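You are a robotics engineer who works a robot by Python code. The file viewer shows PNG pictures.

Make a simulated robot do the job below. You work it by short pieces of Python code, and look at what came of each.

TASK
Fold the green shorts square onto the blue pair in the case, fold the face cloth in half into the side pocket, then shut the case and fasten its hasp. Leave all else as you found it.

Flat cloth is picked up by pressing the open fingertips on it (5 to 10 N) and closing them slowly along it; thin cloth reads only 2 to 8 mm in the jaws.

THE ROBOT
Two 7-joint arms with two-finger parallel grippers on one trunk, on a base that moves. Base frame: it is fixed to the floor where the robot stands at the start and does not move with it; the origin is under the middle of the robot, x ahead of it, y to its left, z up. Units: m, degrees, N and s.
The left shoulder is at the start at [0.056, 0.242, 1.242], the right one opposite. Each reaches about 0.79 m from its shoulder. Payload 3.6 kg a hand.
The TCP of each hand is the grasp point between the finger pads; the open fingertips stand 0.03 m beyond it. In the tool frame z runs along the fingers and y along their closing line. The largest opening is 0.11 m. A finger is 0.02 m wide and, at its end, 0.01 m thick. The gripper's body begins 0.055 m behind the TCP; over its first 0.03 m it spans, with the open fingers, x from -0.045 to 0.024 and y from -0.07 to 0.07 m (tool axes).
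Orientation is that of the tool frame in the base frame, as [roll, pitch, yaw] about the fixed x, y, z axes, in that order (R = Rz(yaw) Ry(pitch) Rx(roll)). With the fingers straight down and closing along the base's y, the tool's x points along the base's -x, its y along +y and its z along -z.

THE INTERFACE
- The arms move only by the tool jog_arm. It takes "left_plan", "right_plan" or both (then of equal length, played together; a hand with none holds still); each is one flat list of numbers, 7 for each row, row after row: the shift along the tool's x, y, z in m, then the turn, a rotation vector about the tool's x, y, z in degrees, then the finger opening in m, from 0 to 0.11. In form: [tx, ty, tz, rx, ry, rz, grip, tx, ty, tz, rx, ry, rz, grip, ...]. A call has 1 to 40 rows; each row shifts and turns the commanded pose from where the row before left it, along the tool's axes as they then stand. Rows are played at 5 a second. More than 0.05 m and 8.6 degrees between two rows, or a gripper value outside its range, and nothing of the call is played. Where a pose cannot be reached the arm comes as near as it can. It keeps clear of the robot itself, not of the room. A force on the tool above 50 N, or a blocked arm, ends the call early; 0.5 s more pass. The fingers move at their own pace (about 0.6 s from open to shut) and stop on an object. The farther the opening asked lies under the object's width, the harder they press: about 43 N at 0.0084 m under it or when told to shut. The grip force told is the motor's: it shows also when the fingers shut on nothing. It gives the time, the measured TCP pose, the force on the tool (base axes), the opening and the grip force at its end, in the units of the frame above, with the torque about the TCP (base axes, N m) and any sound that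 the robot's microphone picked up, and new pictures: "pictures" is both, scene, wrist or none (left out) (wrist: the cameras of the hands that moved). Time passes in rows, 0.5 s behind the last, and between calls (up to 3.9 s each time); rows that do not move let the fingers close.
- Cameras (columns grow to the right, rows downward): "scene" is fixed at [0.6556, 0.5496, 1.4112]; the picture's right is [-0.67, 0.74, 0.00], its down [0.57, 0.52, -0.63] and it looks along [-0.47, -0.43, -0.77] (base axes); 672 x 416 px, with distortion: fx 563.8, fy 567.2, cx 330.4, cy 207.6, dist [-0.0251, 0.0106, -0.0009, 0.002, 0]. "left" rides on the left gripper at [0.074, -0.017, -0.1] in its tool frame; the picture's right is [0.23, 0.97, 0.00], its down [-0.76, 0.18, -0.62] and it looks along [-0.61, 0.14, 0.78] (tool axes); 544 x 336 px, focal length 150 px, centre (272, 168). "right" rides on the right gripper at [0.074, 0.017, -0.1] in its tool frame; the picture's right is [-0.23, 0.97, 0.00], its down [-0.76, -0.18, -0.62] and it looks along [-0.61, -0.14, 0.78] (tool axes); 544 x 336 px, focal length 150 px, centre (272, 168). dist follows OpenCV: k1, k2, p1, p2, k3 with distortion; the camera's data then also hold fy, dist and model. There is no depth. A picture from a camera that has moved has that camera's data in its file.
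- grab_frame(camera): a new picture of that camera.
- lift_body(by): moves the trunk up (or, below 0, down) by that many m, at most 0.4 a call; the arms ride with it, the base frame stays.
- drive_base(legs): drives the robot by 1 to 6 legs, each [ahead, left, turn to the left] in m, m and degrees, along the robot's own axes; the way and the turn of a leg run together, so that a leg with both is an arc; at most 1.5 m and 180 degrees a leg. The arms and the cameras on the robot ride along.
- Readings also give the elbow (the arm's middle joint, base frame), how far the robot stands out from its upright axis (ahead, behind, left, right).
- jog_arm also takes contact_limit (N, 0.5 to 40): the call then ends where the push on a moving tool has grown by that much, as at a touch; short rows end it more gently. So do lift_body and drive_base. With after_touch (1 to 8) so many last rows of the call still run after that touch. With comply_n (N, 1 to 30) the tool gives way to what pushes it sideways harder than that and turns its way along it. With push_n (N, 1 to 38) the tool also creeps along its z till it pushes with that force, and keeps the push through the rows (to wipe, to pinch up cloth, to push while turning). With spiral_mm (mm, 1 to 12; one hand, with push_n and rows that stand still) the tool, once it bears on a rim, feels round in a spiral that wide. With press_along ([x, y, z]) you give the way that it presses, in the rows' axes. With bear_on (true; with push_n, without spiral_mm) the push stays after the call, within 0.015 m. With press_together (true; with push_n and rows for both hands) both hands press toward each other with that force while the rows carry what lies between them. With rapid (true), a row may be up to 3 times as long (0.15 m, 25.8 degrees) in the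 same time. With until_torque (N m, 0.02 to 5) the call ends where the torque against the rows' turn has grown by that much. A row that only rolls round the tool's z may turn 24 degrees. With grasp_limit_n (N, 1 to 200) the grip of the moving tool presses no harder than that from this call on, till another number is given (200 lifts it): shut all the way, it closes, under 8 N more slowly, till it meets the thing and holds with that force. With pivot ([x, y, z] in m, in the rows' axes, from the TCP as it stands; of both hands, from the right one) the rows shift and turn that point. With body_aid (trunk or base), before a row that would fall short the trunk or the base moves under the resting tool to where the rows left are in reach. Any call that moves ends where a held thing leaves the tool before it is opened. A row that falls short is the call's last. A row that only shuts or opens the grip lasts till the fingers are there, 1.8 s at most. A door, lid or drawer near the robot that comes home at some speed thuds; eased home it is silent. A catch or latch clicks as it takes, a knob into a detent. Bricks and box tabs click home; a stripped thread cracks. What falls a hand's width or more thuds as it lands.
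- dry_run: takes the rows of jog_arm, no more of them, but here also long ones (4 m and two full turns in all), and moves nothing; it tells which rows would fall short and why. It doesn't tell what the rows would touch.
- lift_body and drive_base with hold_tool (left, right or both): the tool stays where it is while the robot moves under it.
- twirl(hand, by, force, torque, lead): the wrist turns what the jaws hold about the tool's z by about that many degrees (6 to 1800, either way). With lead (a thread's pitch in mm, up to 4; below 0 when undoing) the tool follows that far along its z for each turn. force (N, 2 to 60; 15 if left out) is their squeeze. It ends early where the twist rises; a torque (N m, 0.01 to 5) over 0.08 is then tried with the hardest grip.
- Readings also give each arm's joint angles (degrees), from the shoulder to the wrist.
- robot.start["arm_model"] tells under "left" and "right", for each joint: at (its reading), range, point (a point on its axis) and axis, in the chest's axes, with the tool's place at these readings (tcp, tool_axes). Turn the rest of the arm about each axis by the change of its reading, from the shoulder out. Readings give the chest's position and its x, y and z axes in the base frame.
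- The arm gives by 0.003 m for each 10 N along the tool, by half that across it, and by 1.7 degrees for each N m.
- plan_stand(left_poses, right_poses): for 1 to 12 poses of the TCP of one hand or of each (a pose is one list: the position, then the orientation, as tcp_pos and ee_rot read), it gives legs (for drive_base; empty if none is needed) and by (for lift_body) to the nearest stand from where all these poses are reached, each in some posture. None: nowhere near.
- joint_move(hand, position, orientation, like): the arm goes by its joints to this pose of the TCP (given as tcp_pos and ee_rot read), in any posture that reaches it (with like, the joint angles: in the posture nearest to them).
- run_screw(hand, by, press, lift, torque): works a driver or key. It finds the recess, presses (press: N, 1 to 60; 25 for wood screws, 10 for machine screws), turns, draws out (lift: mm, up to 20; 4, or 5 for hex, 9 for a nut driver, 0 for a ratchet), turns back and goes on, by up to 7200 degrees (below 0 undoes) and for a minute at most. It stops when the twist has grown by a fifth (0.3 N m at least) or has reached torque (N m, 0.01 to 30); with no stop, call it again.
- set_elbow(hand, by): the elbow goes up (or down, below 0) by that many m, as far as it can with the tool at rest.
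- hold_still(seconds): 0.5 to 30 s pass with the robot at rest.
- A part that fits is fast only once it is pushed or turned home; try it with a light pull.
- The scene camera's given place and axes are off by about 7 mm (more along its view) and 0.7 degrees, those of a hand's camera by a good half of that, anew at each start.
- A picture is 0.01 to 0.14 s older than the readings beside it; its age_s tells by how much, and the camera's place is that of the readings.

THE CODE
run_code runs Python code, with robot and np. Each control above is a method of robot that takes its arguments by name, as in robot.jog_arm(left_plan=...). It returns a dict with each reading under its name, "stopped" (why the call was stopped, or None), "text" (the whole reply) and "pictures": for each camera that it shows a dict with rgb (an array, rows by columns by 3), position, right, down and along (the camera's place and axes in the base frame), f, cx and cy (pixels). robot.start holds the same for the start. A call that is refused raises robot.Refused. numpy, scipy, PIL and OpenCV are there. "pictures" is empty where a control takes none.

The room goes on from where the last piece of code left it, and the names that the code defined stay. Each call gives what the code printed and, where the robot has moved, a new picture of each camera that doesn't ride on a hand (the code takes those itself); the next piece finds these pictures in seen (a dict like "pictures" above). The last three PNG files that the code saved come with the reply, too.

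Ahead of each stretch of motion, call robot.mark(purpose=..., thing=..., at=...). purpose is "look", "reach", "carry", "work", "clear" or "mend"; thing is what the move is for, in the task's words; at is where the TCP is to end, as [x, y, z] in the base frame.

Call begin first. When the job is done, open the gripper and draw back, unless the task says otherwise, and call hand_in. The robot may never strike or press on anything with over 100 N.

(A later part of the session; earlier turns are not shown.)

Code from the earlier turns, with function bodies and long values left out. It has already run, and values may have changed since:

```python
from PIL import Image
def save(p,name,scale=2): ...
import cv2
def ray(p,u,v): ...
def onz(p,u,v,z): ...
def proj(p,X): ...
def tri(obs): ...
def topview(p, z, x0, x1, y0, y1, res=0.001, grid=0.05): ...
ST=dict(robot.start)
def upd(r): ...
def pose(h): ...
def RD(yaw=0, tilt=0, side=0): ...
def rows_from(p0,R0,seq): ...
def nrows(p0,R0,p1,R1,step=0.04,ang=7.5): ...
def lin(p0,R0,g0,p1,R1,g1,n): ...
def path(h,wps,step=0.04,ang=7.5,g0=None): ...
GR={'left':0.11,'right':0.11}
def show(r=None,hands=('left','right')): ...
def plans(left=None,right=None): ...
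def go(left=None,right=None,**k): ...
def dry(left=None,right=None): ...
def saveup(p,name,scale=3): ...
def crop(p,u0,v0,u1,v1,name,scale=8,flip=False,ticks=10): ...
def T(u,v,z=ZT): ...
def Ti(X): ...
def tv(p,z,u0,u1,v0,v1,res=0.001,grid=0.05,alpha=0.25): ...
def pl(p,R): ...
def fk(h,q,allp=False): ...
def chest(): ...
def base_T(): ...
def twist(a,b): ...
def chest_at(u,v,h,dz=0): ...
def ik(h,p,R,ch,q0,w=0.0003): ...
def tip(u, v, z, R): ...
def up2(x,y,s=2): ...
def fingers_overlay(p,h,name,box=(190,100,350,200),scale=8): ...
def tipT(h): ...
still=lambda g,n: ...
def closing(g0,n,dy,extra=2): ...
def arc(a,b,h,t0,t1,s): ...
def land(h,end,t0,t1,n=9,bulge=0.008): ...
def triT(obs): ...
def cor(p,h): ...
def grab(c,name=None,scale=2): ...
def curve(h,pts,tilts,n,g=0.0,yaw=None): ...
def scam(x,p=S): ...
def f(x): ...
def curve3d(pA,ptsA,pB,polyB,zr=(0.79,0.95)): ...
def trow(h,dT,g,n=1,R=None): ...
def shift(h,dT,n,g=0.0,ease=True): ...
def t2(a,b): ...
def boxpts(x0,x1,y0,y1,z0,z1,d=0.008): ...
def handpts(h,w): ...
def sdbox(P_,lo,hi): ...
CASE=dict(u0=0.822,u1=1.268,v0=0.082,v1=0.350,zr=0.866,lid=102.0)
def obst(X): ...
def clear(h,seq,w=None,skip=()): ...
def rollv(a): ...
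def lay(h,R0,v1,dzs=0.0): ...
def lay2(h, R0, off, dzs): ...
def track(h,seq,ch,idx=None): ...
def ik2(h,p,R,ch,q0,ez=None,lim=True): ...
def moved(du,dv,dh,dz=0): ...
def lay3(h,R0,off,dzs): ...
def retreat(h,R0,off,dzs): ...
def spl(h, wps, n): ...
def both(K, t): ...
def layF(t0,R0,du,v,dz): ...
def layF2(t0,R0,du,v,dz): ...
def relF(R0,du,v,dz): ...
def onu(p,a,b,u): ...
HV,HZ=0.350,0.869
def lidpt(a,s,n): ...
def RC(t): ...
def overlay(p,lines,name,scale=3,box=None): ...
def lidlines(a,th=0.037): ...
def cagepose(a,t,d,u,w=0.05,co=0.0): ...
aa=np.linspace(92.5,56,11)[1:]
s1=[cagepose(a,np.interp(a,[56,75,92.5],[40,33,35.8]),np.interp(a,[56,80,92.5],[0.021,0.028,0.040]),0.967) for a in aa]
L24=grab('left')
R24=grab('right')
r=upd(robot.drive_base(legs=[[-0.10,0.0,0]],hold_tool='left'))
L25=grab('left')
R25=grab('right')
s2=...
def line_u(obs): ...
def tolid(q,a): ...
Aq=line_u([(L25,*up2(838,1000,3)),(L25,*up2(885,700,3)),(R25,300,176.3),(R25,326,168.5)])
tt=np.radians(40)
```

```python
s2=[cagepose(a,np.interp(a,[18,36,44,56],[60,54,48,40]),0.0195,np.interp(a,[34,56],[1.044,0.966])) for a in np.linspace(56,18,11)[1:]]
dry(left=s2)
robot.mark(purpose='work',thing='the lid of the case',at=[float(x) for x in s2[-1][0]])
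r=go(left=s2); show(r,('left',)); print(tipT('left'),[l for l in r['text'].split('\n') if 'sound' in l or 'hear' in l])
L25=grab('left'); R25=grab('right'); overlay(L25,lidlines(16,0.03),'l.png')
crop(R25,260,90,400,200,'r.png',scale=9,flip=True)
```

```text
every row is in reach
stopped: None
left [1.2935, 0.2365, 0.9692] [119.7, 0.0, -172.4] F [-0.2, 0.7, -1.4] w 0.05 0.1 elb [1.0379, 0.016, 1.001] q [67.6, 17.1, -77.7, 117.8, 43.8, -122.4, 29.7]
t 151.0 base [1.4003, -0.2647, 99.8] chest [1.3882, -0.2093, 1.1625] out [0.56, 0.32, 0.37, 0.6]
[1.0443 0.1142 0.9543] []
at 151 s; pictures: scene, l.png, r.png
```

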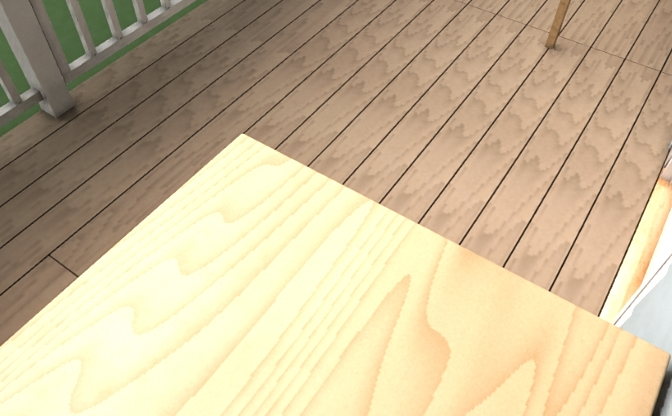

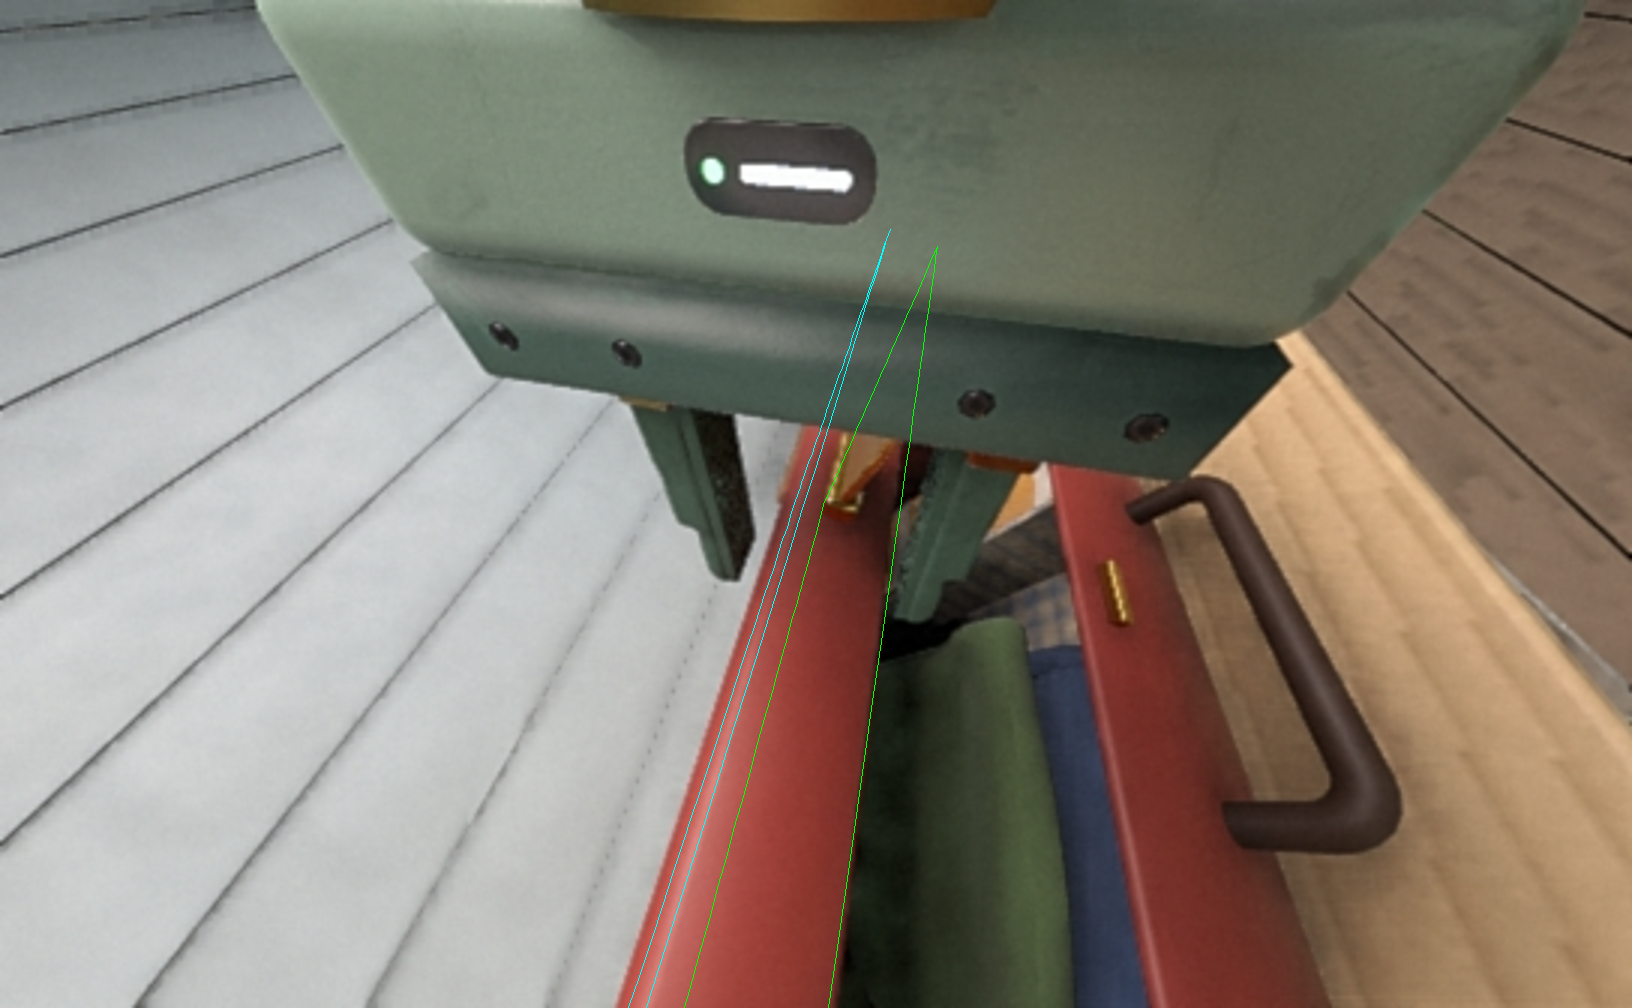

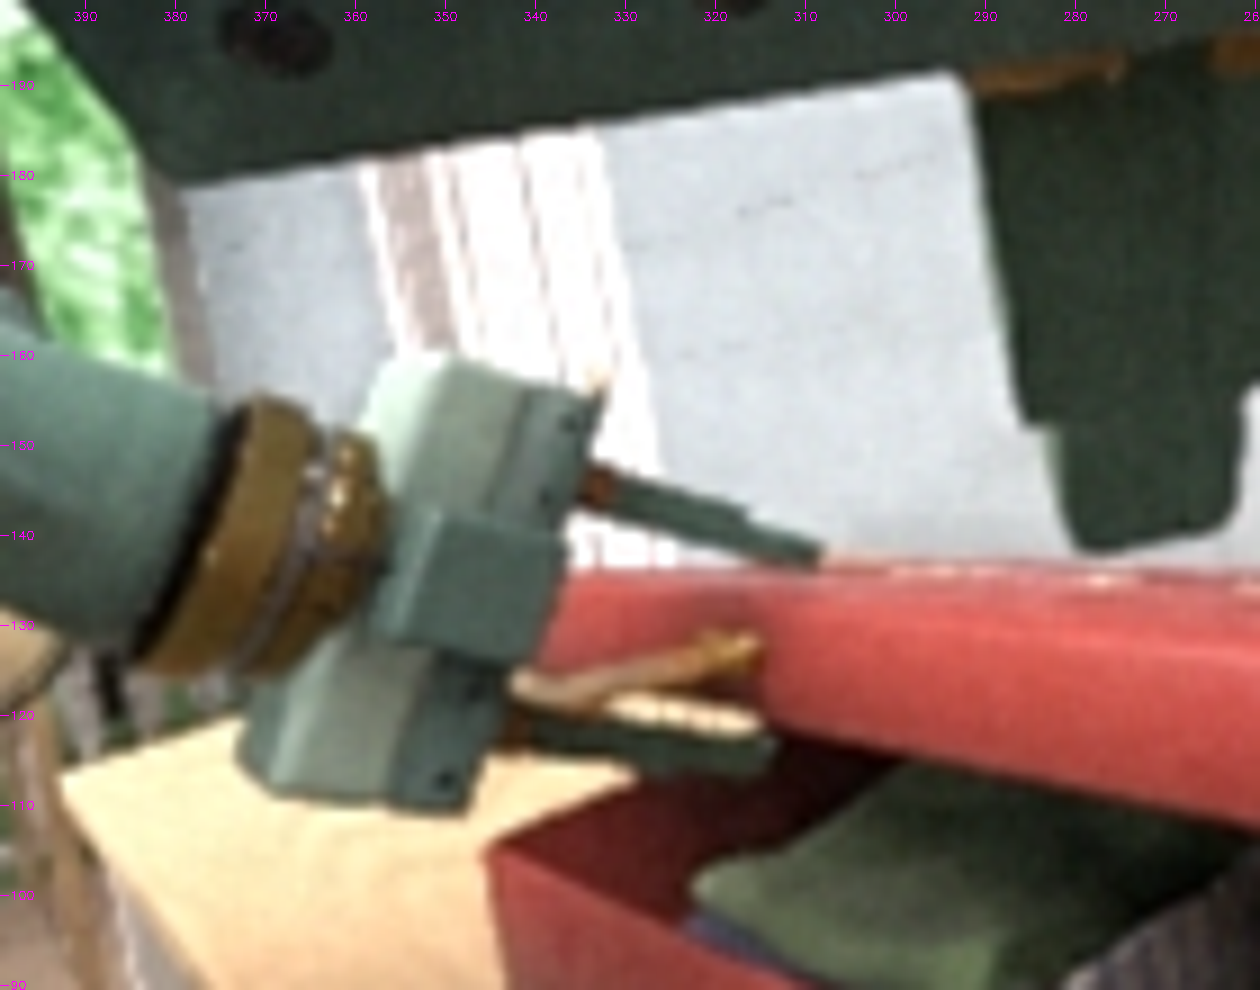

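```python
def hasppose(a,t,dh,w,u=1.044,dz=0.0):
    tt=np.radians(t); f=np.array([np.sin(tt),-np.cos(tt)]); c=np.array([np.cos(tt),np.sin(tt)])
    q=lidpt(a,0.3145,0.0045)+dh*f+(w/2)*c+[0,dz]
    return (tip(u,*q,RC(t)),RC(t),w)
print(Ti(hasppose(16.5,60,0.06,0.05)[0]),Ti(pose('left')[0]))
s3=[hasppose(a,60,np.interp(a,[9,16.5],[0.058,0.06]),0.05) for a in np.linspace(16.5,9,4)[1:]]
r=go(left=s3); show(r,('left',)); print(tipT('left'),[l for l in r['text'].split('\n') if 'sound' in l or 'hear' in l])
L25=grab('left'); R25=grab('right'); overlay(L25,lidlines(9,0.03),'l.png')
crop(R25,280,70,400,170,'r.png',scale=10,flip=True)
```

```text
[1.044  0.0882 0.9693] [1.0443 0.0882 0.9692]
stopped: None
left [1.2952, 0.2255, 0.9334] [117.2, 0.0, -172.3] F [3.1, 4.0, 4.1] w 0.0532 12.9 elb [1.034, 0.006, 0.9889] q [65.2, 18.3, -84.1, 117.0, 34.7, -118.6, 32.8]
t 152.1 base [1.4003, -0.2647, 99.7] chest [1.3884, -0.2095, 1.1629] out [0.55, 0.32, 0.37, 0.6]
[1.0445 0.1037 0.9197] []
at 152 s; pictures: scene, l.png, r.png
```

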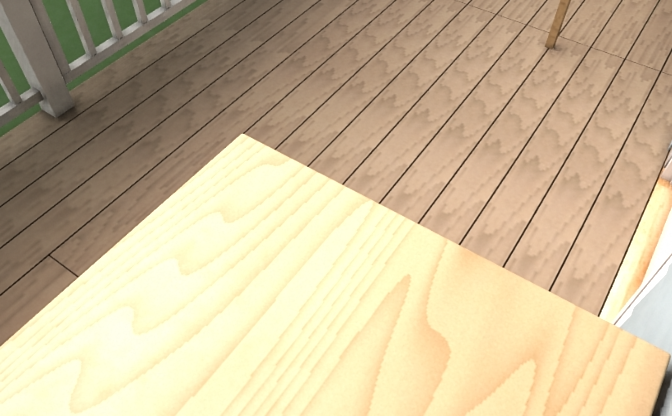

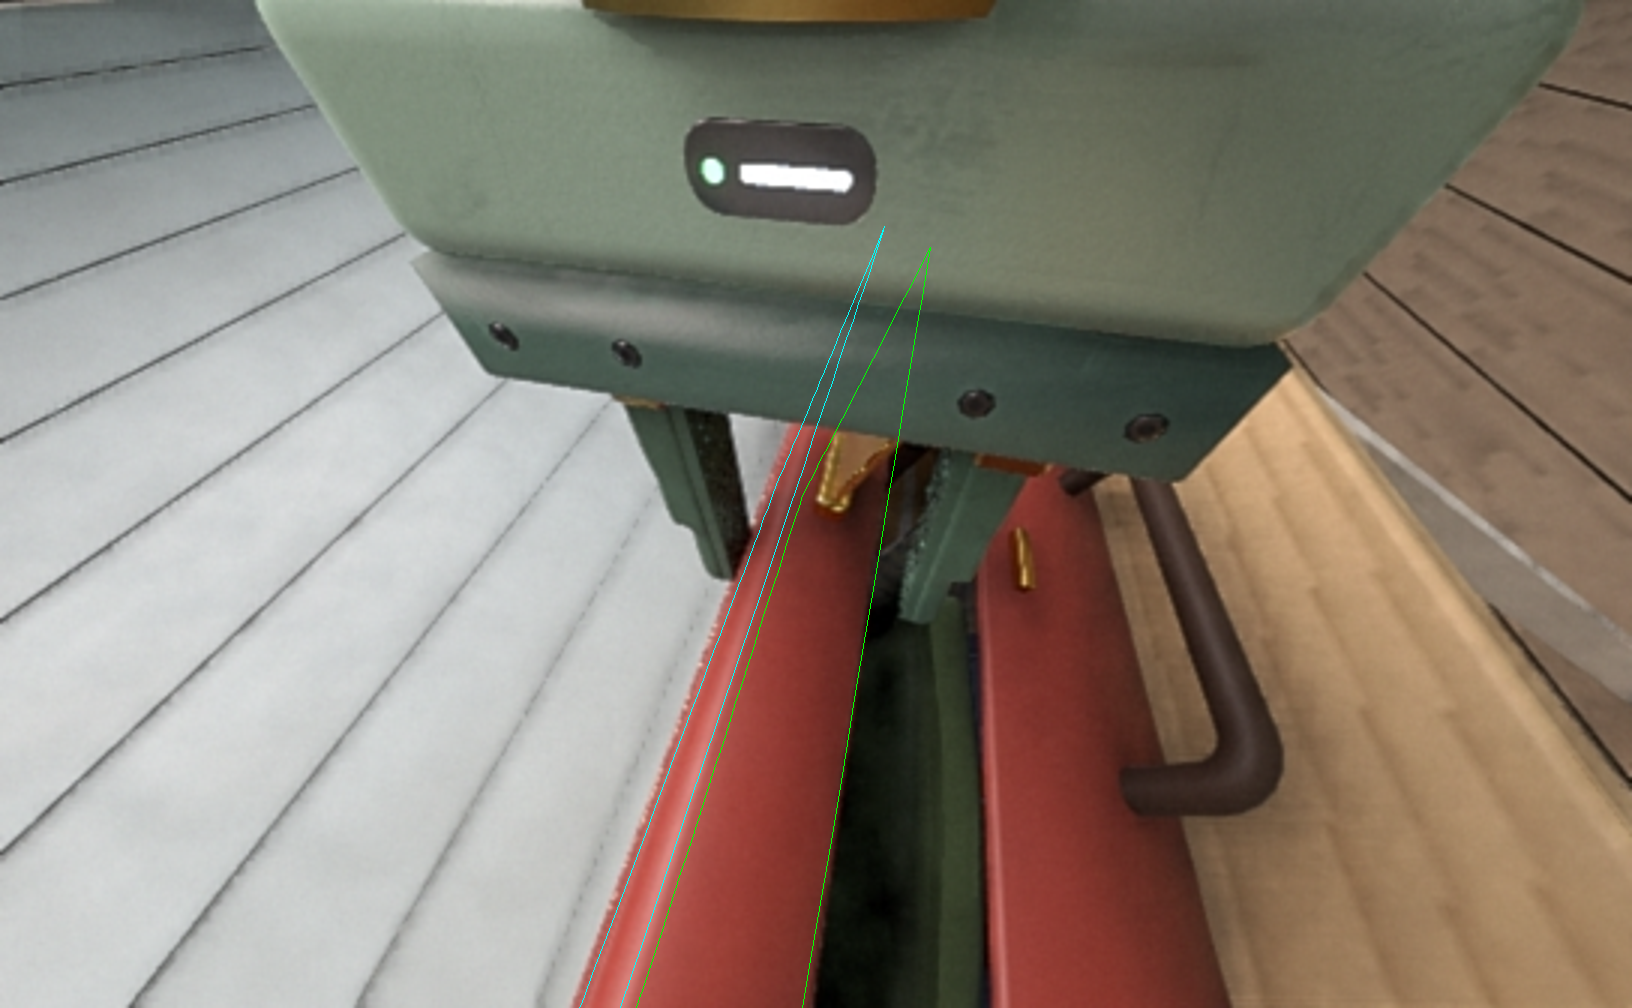

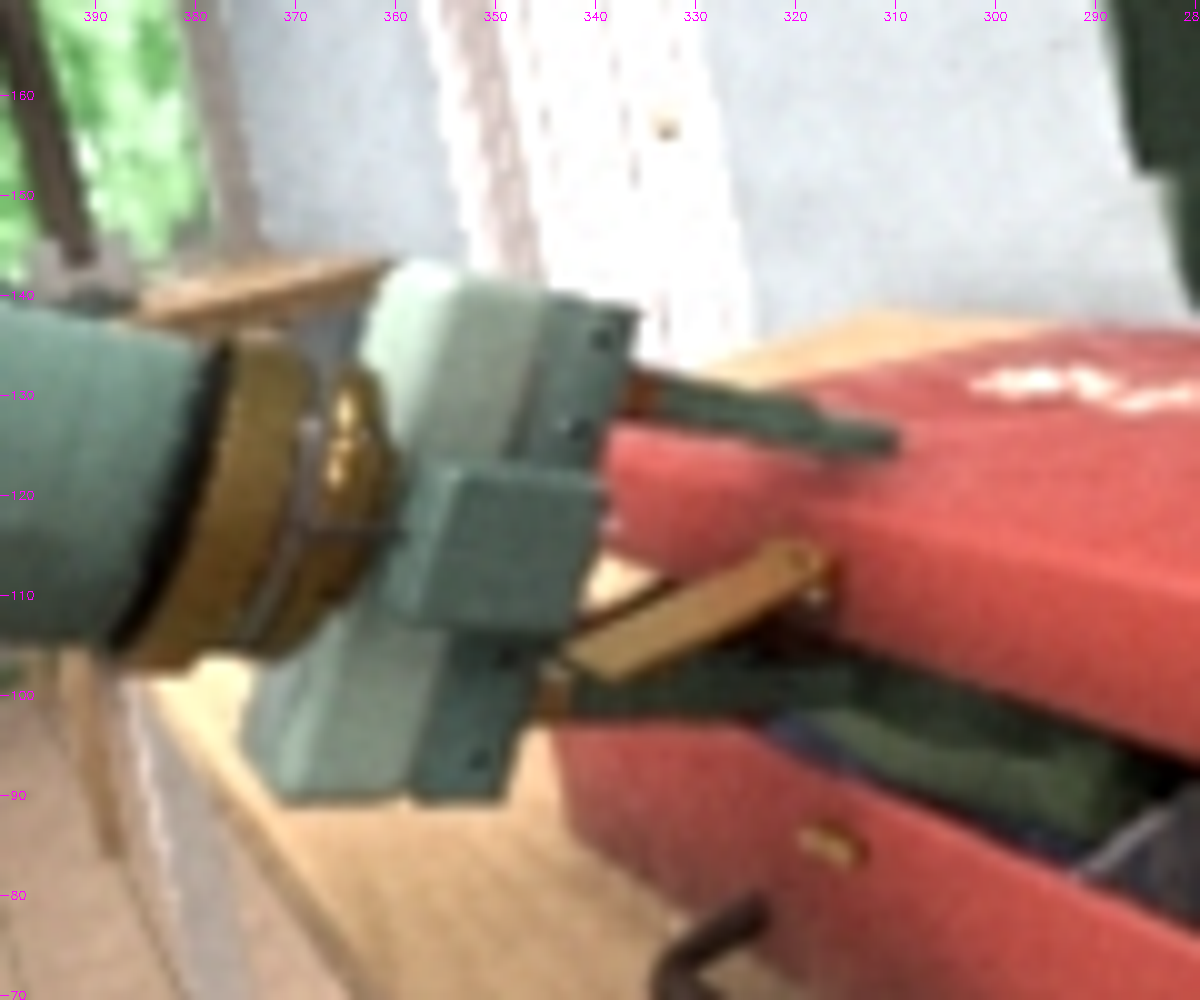

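```python
L=grab('left');R=grab('right')
saveup(L,'L.png',2);saveup(R,'R.png',2);crop(R,280,70,400,170,'Rc.png',8,flip=True)
print(tipT('left'),tipT('right'),GR,CASE)
```

```text
[1.0445 0.1037 0.9197] [1.3246 0.0261 1.0296] {'left': 0.05, 'right': 0.0} {'u0': 0.822, 'u1': 1.268, 'v0': 0.082, 'v1': 0.35, 'zr': 0.869, 'lid': 101.0}
at 152 s; pictures: L.png, R.png, Rc.png
```

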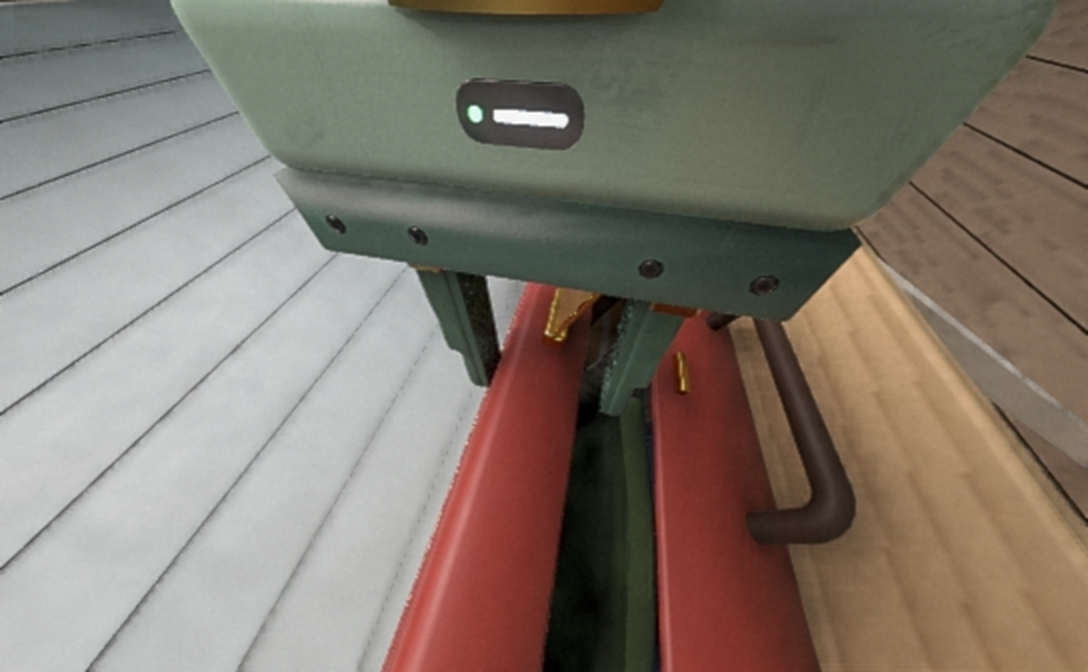

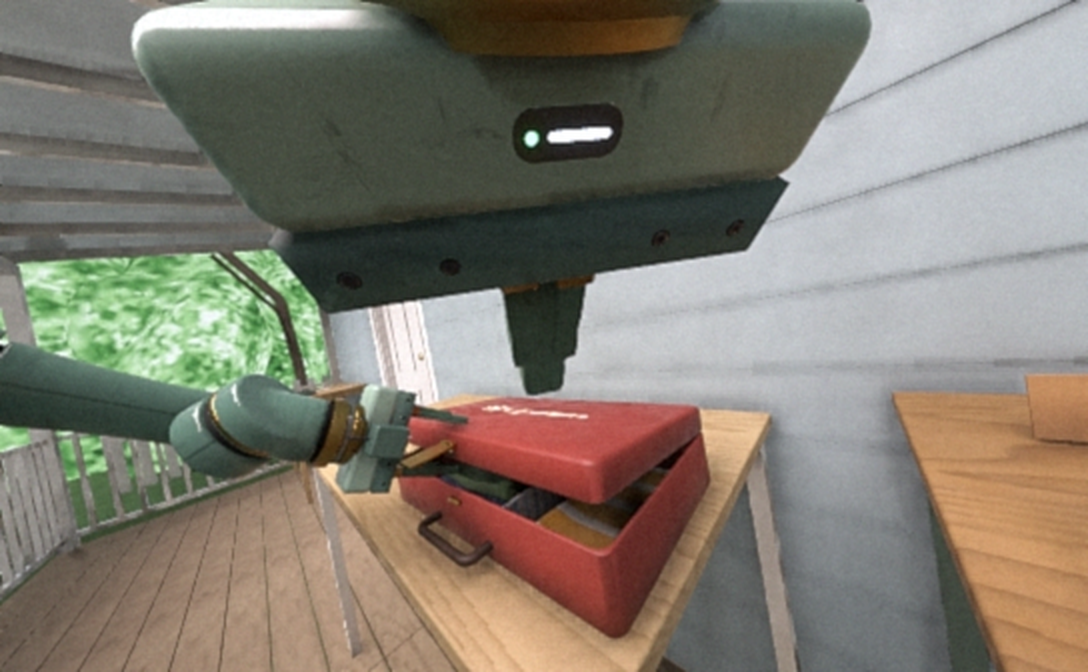

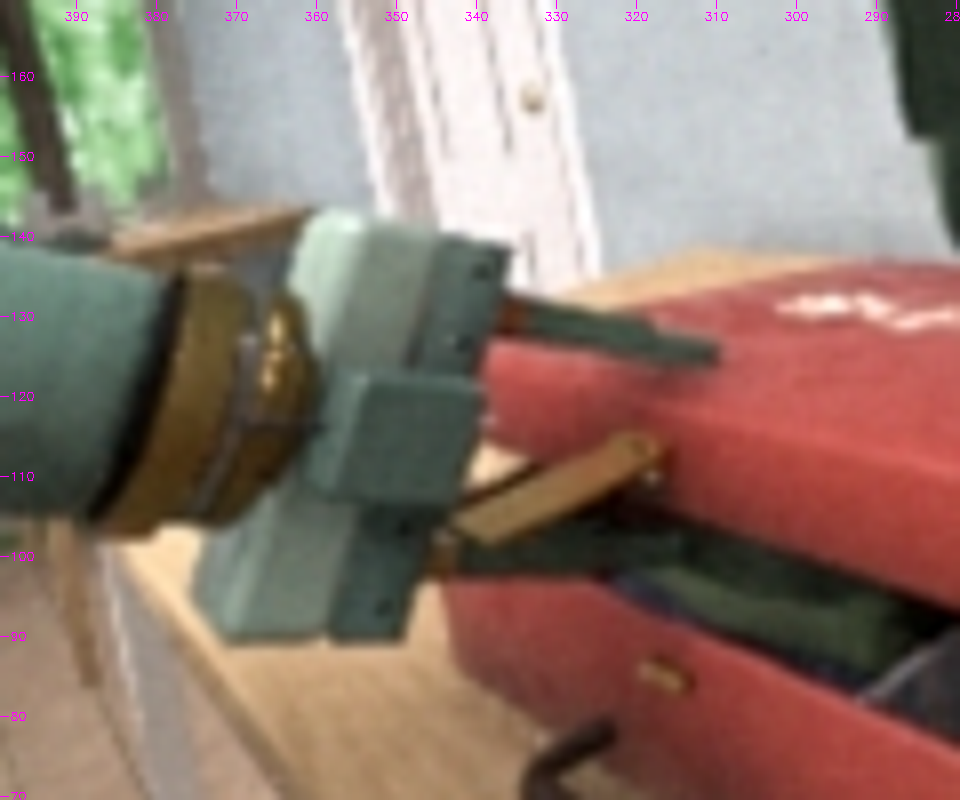

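```python
t=np.radians(60); f=np.array([0,np.sin(t),-np.cos(t)]); c=np.array([0,np.cos(t),np.sin(t)])
Rm=RC(60)
rows=trow('left',0.001*c,0.058,1,Rm)+trow('left',-0.003*f+0.001*c,0.066,1,Rm)+trow('left',-0.016*f-0.001*c,0.066,4,Rm)
robot.mark(purpose='work',thing='case lid',at=list(map(float,hasppose(7.5,60,0.039,0.066)[0])))
r=upd(robot.jog_arm(left_plan=rows)); GR['left']=0.066
show(r,('left',)); print(tipT('left'), (pose('left')[1]*RC(60).inv()).as_rotvec(degrees=True))
print([l for l in r['text'].split('\n') if 'sound' in l.lower() or 'hear' in l.lower()])
L=grab('left');R=grab('right')
saveup(L,'L.png',2);crop(R,280,70,400,170,'Rc.png',8,flip=True)
```

```text
stopped: None
left [1.2964, 0.2095, 0.9407] [120.0, -0.1, -172.4] F [0.1, -0.3, -0.9] w 0.0661 0.8 elb [1.0379, 0.0011, 0.9809] q [63.1, 17.8, -80.8, 120.5, 40.0, -124.5, 33.0]
t 153.6 base [1.4002, -0.2648, 99.8] chest [1.3879, -0.2095, 1.1629] out [0.54, 0.32, 0.37, 0.6]
[1.0436 0.087  0.9257] [-0.0132  0.0991 -0.    ]
[]
at 154 s; pictures: scene, L.png, Rc.png
```

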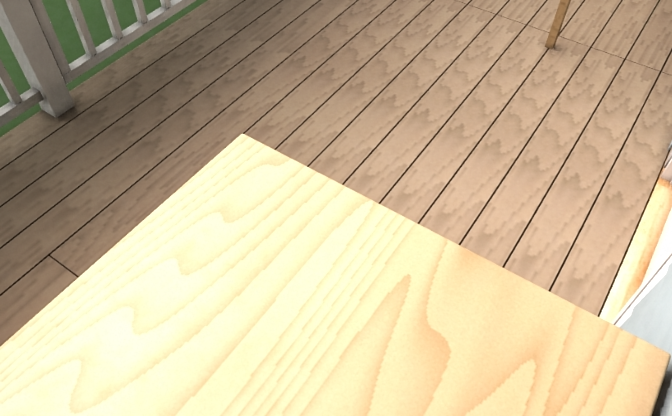

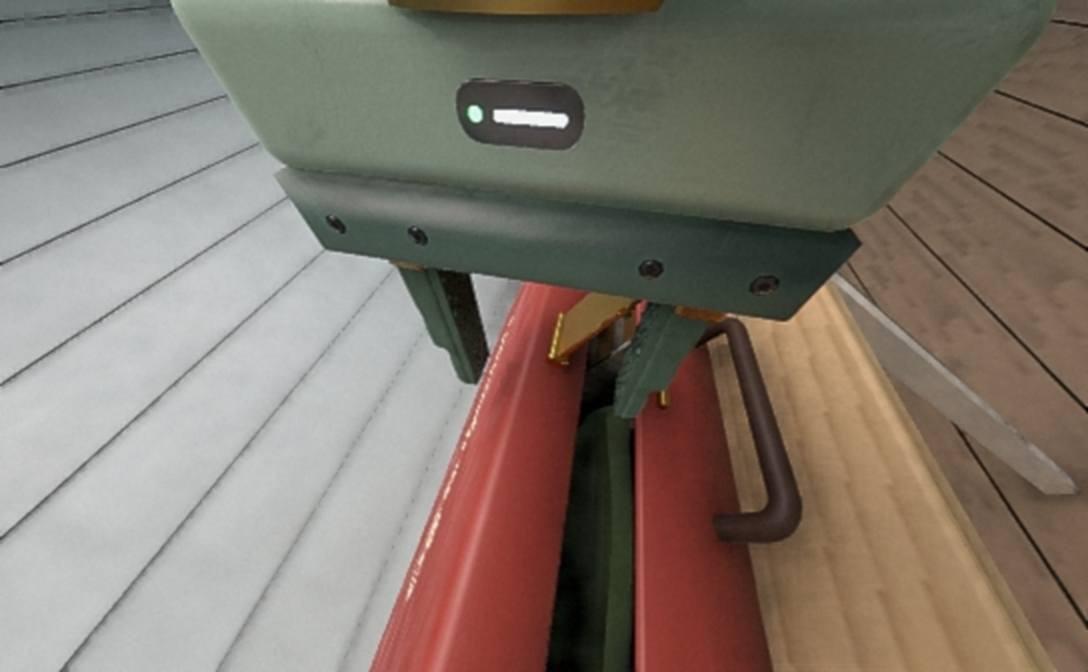

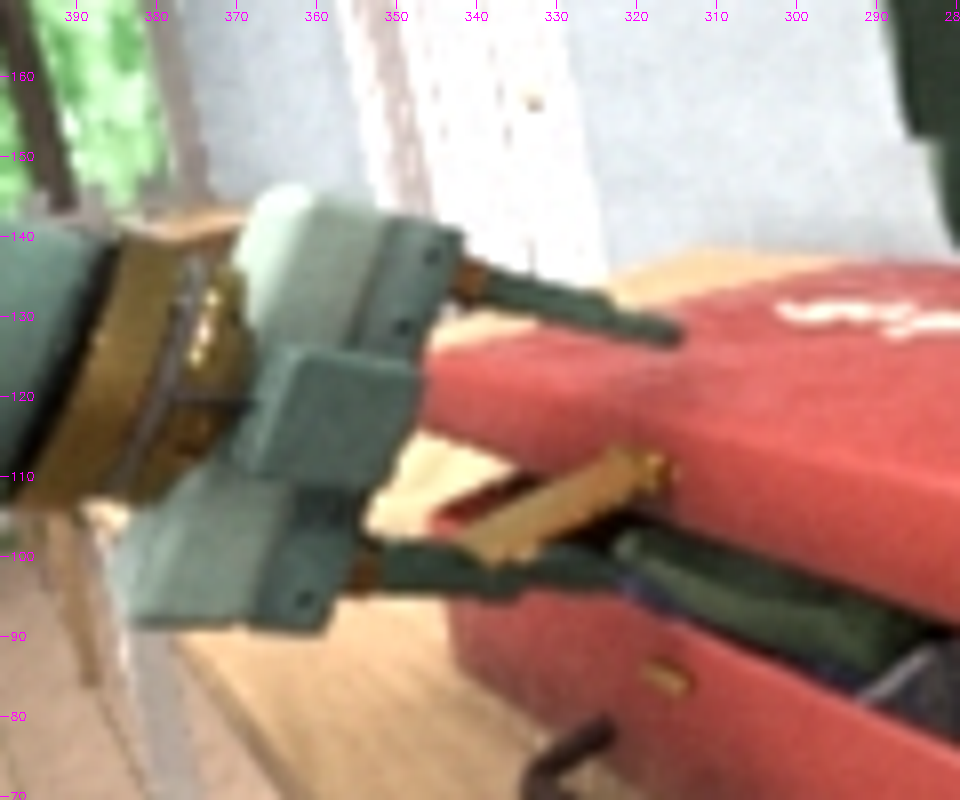

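```python
w=0.066
A=[(7.0,0.034,0),(5.6,0.031,0),(4.2,0.029,0),(3.0,0.027,0),(2.0,0.026,0),(1.2,0.025,0),(0.6,0.0245,0),(0.0,0.024,0),(0,0.0235,-0.003),(0,0.023,-0.006),(0,0.022,-0.009)]
seq=[hasppose(a,60,dh,w,dz=dz) for a,dh,dz in A]
CASE['lid']=0.0
clear('left',seq)
print([np.round(Ti(p+R_.apply([0,0,0.03])),4) for p,R_,g in seq])
robot.mark(purpose='work',thing='case lid',at=list(map(float,seq[-1][0])))
r=go(left=seq)
show(r,('left',)); print(tipT('left')); print(r['text'])
L=grab('left');R=grab('right')
saveup(L,'L.png',2);saveup(R,'R.png',2);crop(R,280,60,400,160,'Rc.png',8,flip=True)
```

```text
left [(('fing', 'lid'), 0.006, 10), (('fing', 'front'), 0.024, 3), (('fing', 'table'), 0.046, 10), (('fing', 'div'), 0.055, 9), (('body', 'table'), 0.078, 10)]
[array([1.044 , 0.0843, 0.9234]), array([1.044 , 0.0808, 0.9172]), array([1.044 , 0.0783, 0.9106]), array([1.044, 0.076, 0.905]), array([1.044 , 0.0749, 0.9001]), array([1.044 , 0.0738, 0.8962]), array([1.044 , 0.0733, 0.8931]), array([1.044 , 0.0728, 0.8901]), array([1.044 , 0.0724, 0.8873]), array([1.044 , 0.0719, 0.8846]), array([1.044 , 0.0711, 0.8821])]
stopped: None
left [1.2993, 0.1935, 0.8973] [120.1, -0.1, -172.3] F [0.1, -0.1, 0.4] w 0.0661 0.0 elb [1.036, -0.0102, 0.968] q [60.4, 18.6, -87.0, 118.8, 33.4, -121.2, 36.2]
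t 156.1 base [1.4002, -0.2648, 99.8] chest [1.3879, -0.2096, 1.1631] out [0.52, 0.32, 0.37, 0.6]
[1.0443 0.0707 0.8823]
t: 156.1
left_tcp_pos: [1.2993, 0.1935, 0.8973]
left_ee_rot: [120.1, -0.1, -172.3]
left_wrist_force: [0.1, -0.1, 0.4]
left_moment: [-0.08, -0.01, 0.01]
left_gripper_width: 0.0661
left_gripper_force: 0.0
left_joint angles: [60.4, 18.6, -87.0, 118.8, 33.4, -121.2, 36.2]
left_elbow: [1.036, -0.0102, 0.968]
right_tcp_pos: [1.5994, 0.2014, 1.0488]
right_ee_rot: [179.6, 50.0, -28.1]
right_wrist_force: [-0.3, -0.7, 0.6]
right_moment: [0.06, -0.07, -0.1]
right_gripper_width: 0.0
right_gripper_force: 33.4
right_joint angles: [15.8, 65.3, 10.6, 131.1, 117.0, -82.7, 10.1]
right_elbow: [1.8969, -0.0601, 1.0379]
left joints allow a turn about the tool's z of: [270.0, -180.0]
trunk travel left (down, up): [-0.276, 0.487]
robot x, y, heading: [1.4002, -0.2648, 99.8]
stands out: [0.52, 0.32, 0.37, 0.6]
chest position: [1.3879, -0.2096, 1.1631]
chest axes: [[-0.1671, 0.9712, -0.1699], [-0.9855, -0.1695, 0.0002], [-0.0286, 0.1674, 0.9855]]
at 156 s; pictures: scene, L.png, R.png, Rc.png
```

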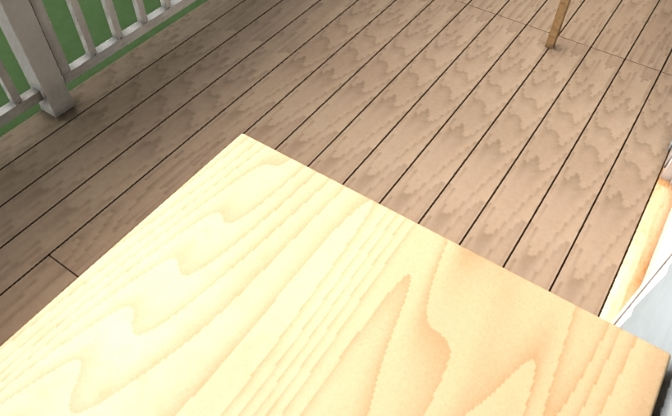

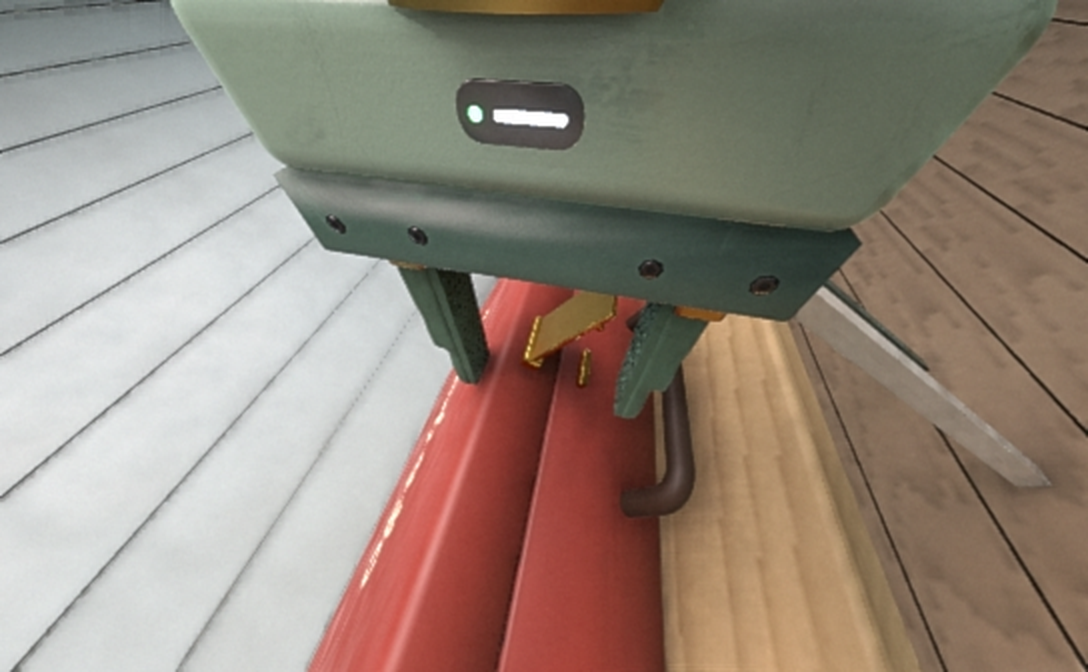

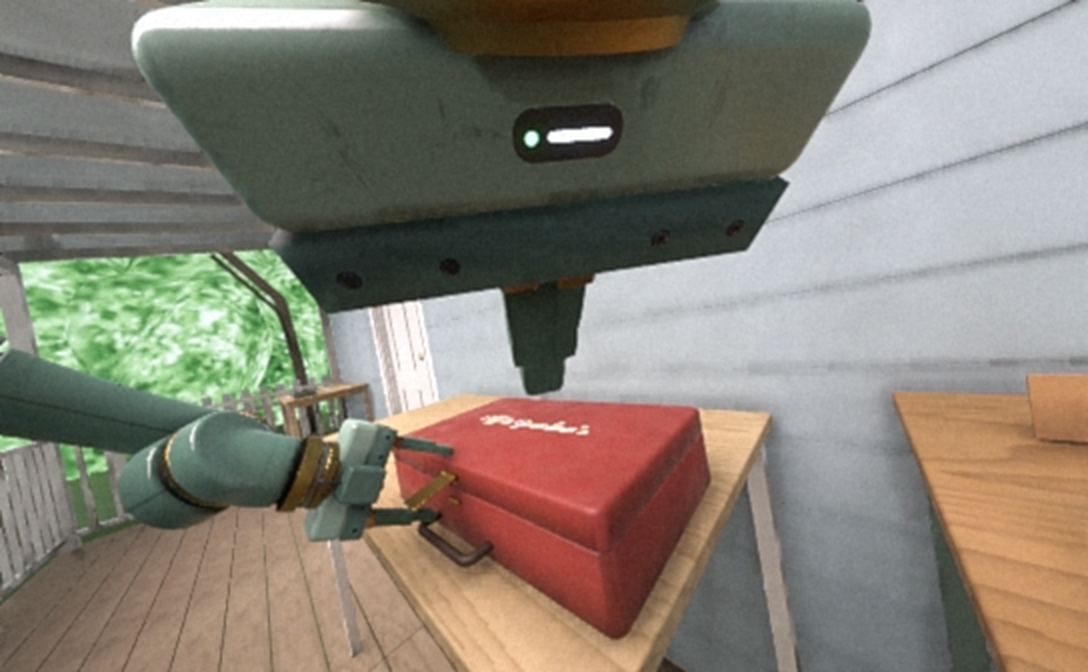

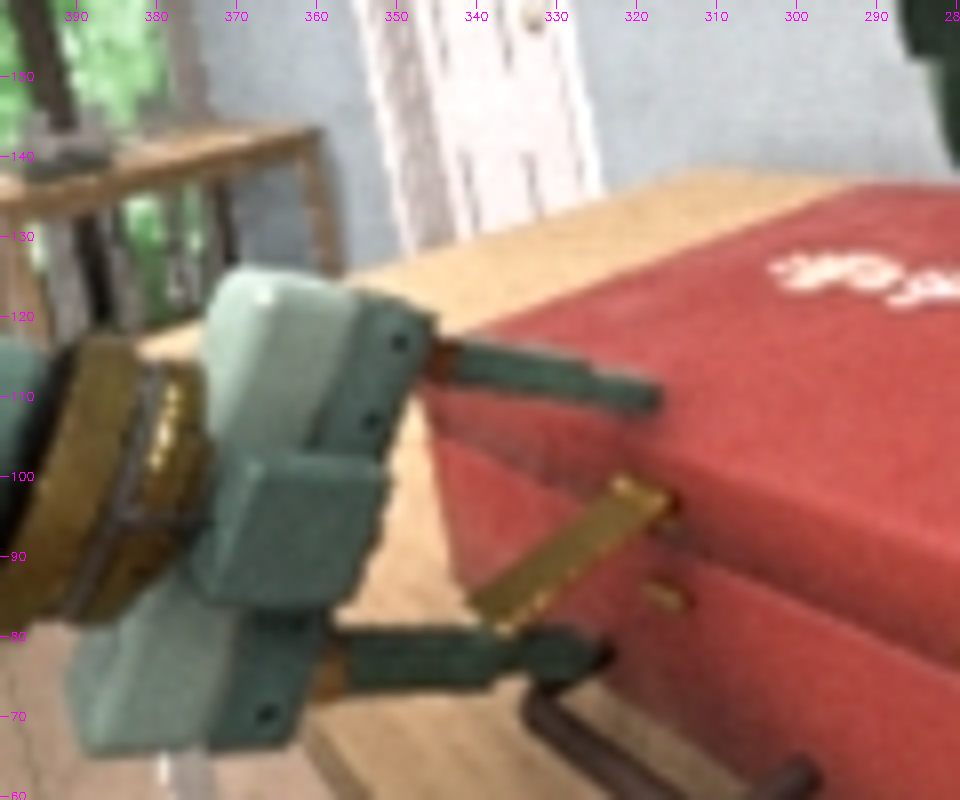

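```python
crop(L,215,125,305,200,'Lc.png',11,flip=True,ticks=5)
crop(R,300,65,355,115,'Rc.png',18,flip=True,ticks=5)
L0,R0=L,R
```

```text
at 156 s; pictures: Lc.png, Rc.png
```

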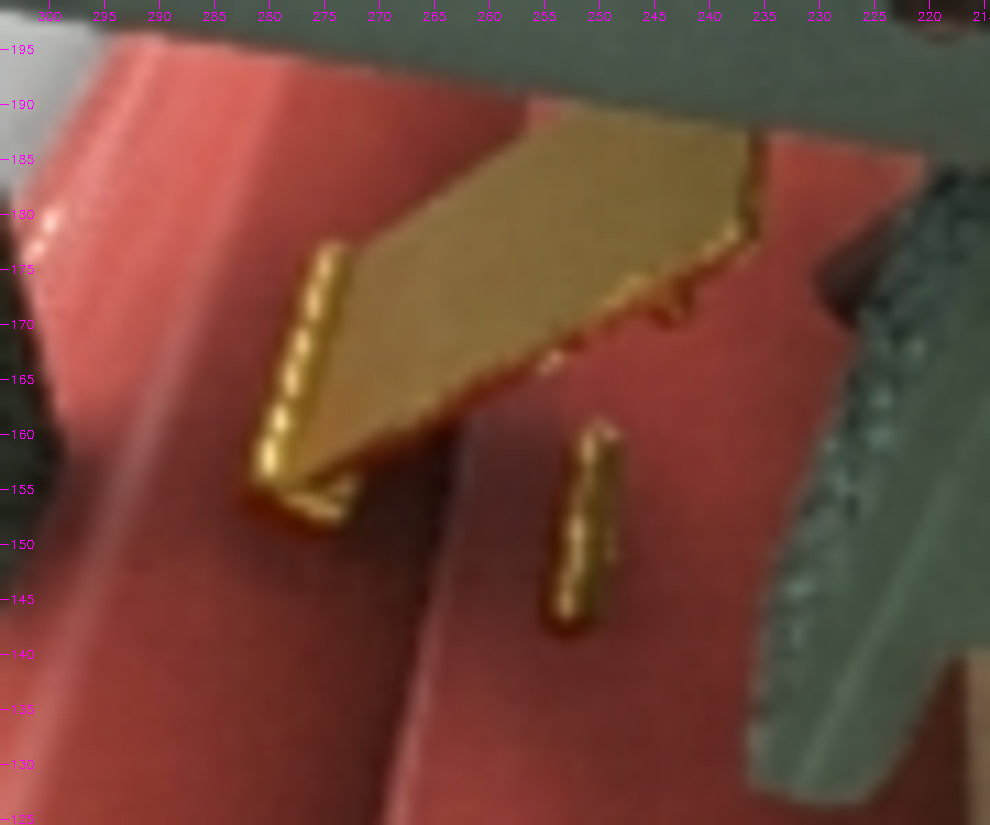

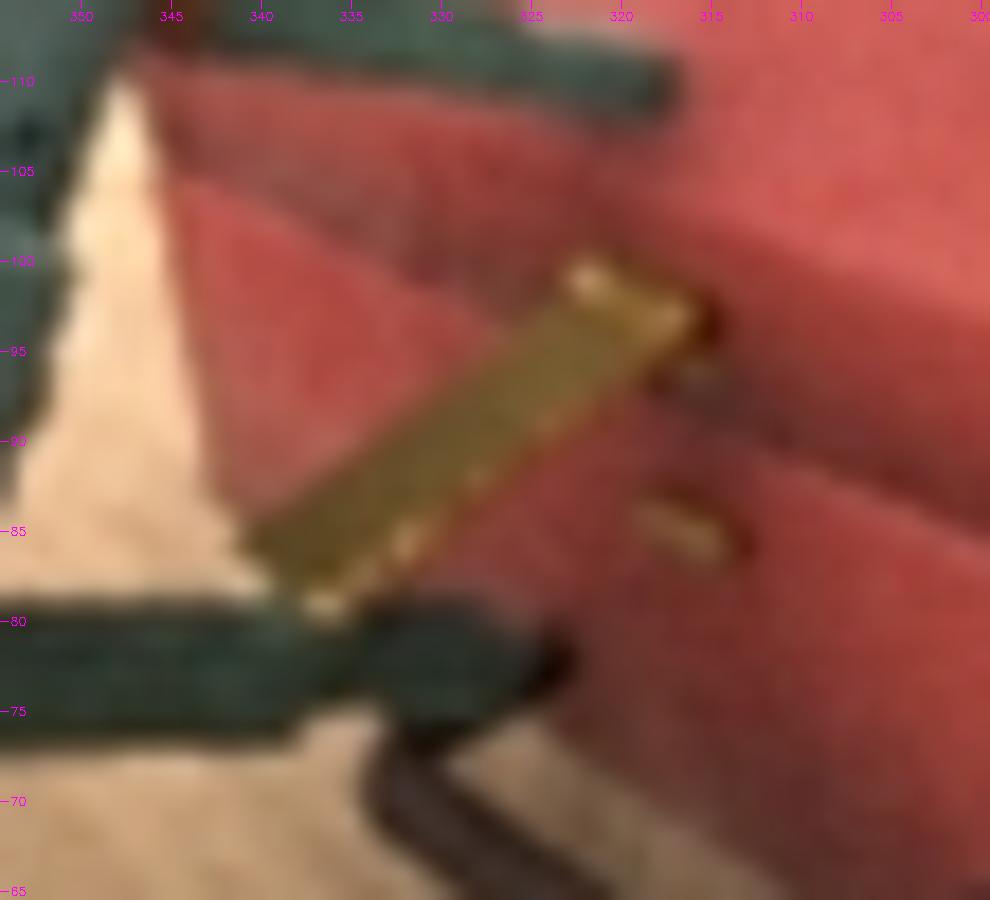

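```python
for nm,x,y in [('hinge near',280.5,155.3),('end near',236,177.5),('rib2',244,171.5),('rib1',254.5,166.5),('lug near',252.5,143.5)]:
    print(nm,[np.round(onu(L,x,y,u),4) for u in (1.030,1.033,1.036)])
print('hinge far',[np.round(onu(L,274.3,177,u),4) for u in (1.056,1.059,1.062)])
print('lug far',[np.round(onu(L,249.5,160.5,u),4) for u in (1.054,1.057,1.06)])
print('seam',[np.round(onu(L,266.5,137,u),4) for u in (1.02,1.025,1.03)])
for nm,x,y in [('hinge near',316.5,97),('end near',336.3,80.7),('rib2',332,84),('lug',314,84.3)]:
    print('R',nm,np.round(onu(R,x,y,1.058),4))
for nm,x,y in [('hinge far',322.5,99.2),('end far',341.3,84.3),('lug',318.7,86)]:
    print('R',nm,np.round(onu(R,x,y,1.032),4))
print(triT([(L,280.5,155.3),(R,322.5,99.2)]),triT([(L,274.3,177),(R,316.5,97)]),triT([(L,236,177.5),(R,341.3,84.3)]))
# fingertips in right cam, for its bias
p,Rl=pose('left')
for s in (-1,1):
    X=p+Rl.apply([0,s*0.036,0.03]); print(s,Ti(X))
print('up tip R',onu(R,317,109.3,1.05),'low tip R',onu(R,326,77.5,1.05))
```

```text
hinge near [array([1.03  , 0.039 , 0.9068]), array([1.033 , 0.0436, 0.9053]), array([1.036 , 0.0482, 0.9038])]
end near [array([ 1.03  , -0.0006,  0.8993]), array([1.033 , 0.002 , 0.8974]), array([1.036 , 0.0045, 0.8956])]
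rib2 [array([1.03  , 0.0063, 0.8993]), array([1.033 , 0.0092, 0.8974]), array([1.036 , 0.0121, 0.8955])]
rib1 [array([1.03  , 0.0145, 0.9009]), array([1.033 , 0.0178, 0.8991]), array([1.036 , 0.0212, 0.8973])]
lug near [array([1.03  , 0.0358, 0.8839]), array([1.033 , 0.0402, 0.8812]), array([1.036 , 0.0447, 0.8786])]
hinge far [array([1.056 , 0.0443, 0.9056]), array([1.059 , 0.0477, 0.9046]), array([1.062 , 0.051 , 0.9035])]
lug far [array([1.054 , 0.0449, 0.8783]), array([1.057 , 0.0484, 0.8762]), array([1.06  , 0.0519, 0.8741])]
seam [array([1.02 , 0.036, 0.894]), array([1.025 , 0.0451, 0.8896]), array([1.03  , 0.0541, 0.8852])]
R hinge near [1.058  0.0827 0.8803]
R end near [1.058  0.0289 0.8673]
R rib2 [1.058  0.0396 0.8694]
R lug [1.058  0.0827 0.846 ]
R hinge far [1.032  0.0785 0.8818]
R end far [1.032  0.0266 0.8691]
R lug [1.032  0.0816 0.843 ]
(array([1.0526, 0.0717, 0.8934]), [0.0028, 0.0028]) (array([1.0831, 0.0731, 0.8941]), [0.0023, 0.0023]) (array([1.0569, 0.0212, 0.8816]), [0.0013, 0.0013])
-1 [1.0443 0.0527 0.8511]
1 [1.0443 0.0888 0.9134]
up tip R [1.05   0.0911 0.908 ] low tip R [1.05   0.0528 0.8424]
at 156 s; pictures: none, as the robot has not moved
```

```python
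def projp(p,X):
    d=np.array(X)-np.array(p['position']); z=d@np.array(p['along'])
    return np.array([p['cx']+p['f']*(d@np.array(p['right']))/z,p['cy']+p['f']*(d@np.array(p['down']))/z])
def drawl(p,segs,name,scale=2):
    im=np.array(Image.fromarray(p['rgb']).resize((544*scale,336*scale),Image.BICUBIC))
    for a,b,col in segs:
        pts=[]
        for s in np.linspace(0,1,30):
            X=np.array(a)*(1-s)+np.array(b)*s
            if (X-np.array(p['position']))@np.array(p['along'])>0.01: pts.append((projp(p,X)+0.5)*scale)
        if len(pts)>1: cv2.polylines(im,[np.array(pts).astype(np.int32)],False,col,1)
    Image.fromarray(im[::-1,::-1]).save(name)
def boxsegs(u0,u1,v0,v1,z0,z1,col):
    S=[]
    for z in (z0,z1):
        c=[T(u0,v0,z),T(u1,v0,z),T(u1,v1,z),T(u0,v1,z)]
        S+=[(c[i],c[(i+1)%4],col) for i in range(4)]
    for u,v in ((u0,v0),(u1,v0),(u1,v1),(u0,v1)): S.append((T(u,v,z0),T(u,v,z1),col))
    return S
def fingsegs(h):
    p,R_=pose(h); w=ST[h+'_gripper_width']; S=[]
    for s in (-1,1):
        for x in (-0.01,0.01):
            S.append((p+R_.apply([x,s*w/2,0.03]),p+R_.apply([x,s*w/2,-0.03]),(255,255,0)))
        S.append((p+R_.apply([-0.01,s*w/2,0.03]),p+R_.apply([0.01,s*w/2,0.03]),(255,255,0)))
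    return S
S=boxsegs(0.822,1.268,0.082,0.35,0.799,0.869,(0,255,255))+boxsegs(0.822,1.268,0.082,0.35,0.869,0.901,(0,255,0))+fingsegs('left')+[(T(1.045,0.082,0.8),T(1.045,0.082,0.9),(255,0,255))]
drawl(L,S,'L.png',3);drawl(R,S,'R.png',3)
```

```text
at 156 s; pictures: L.png, R.png
```

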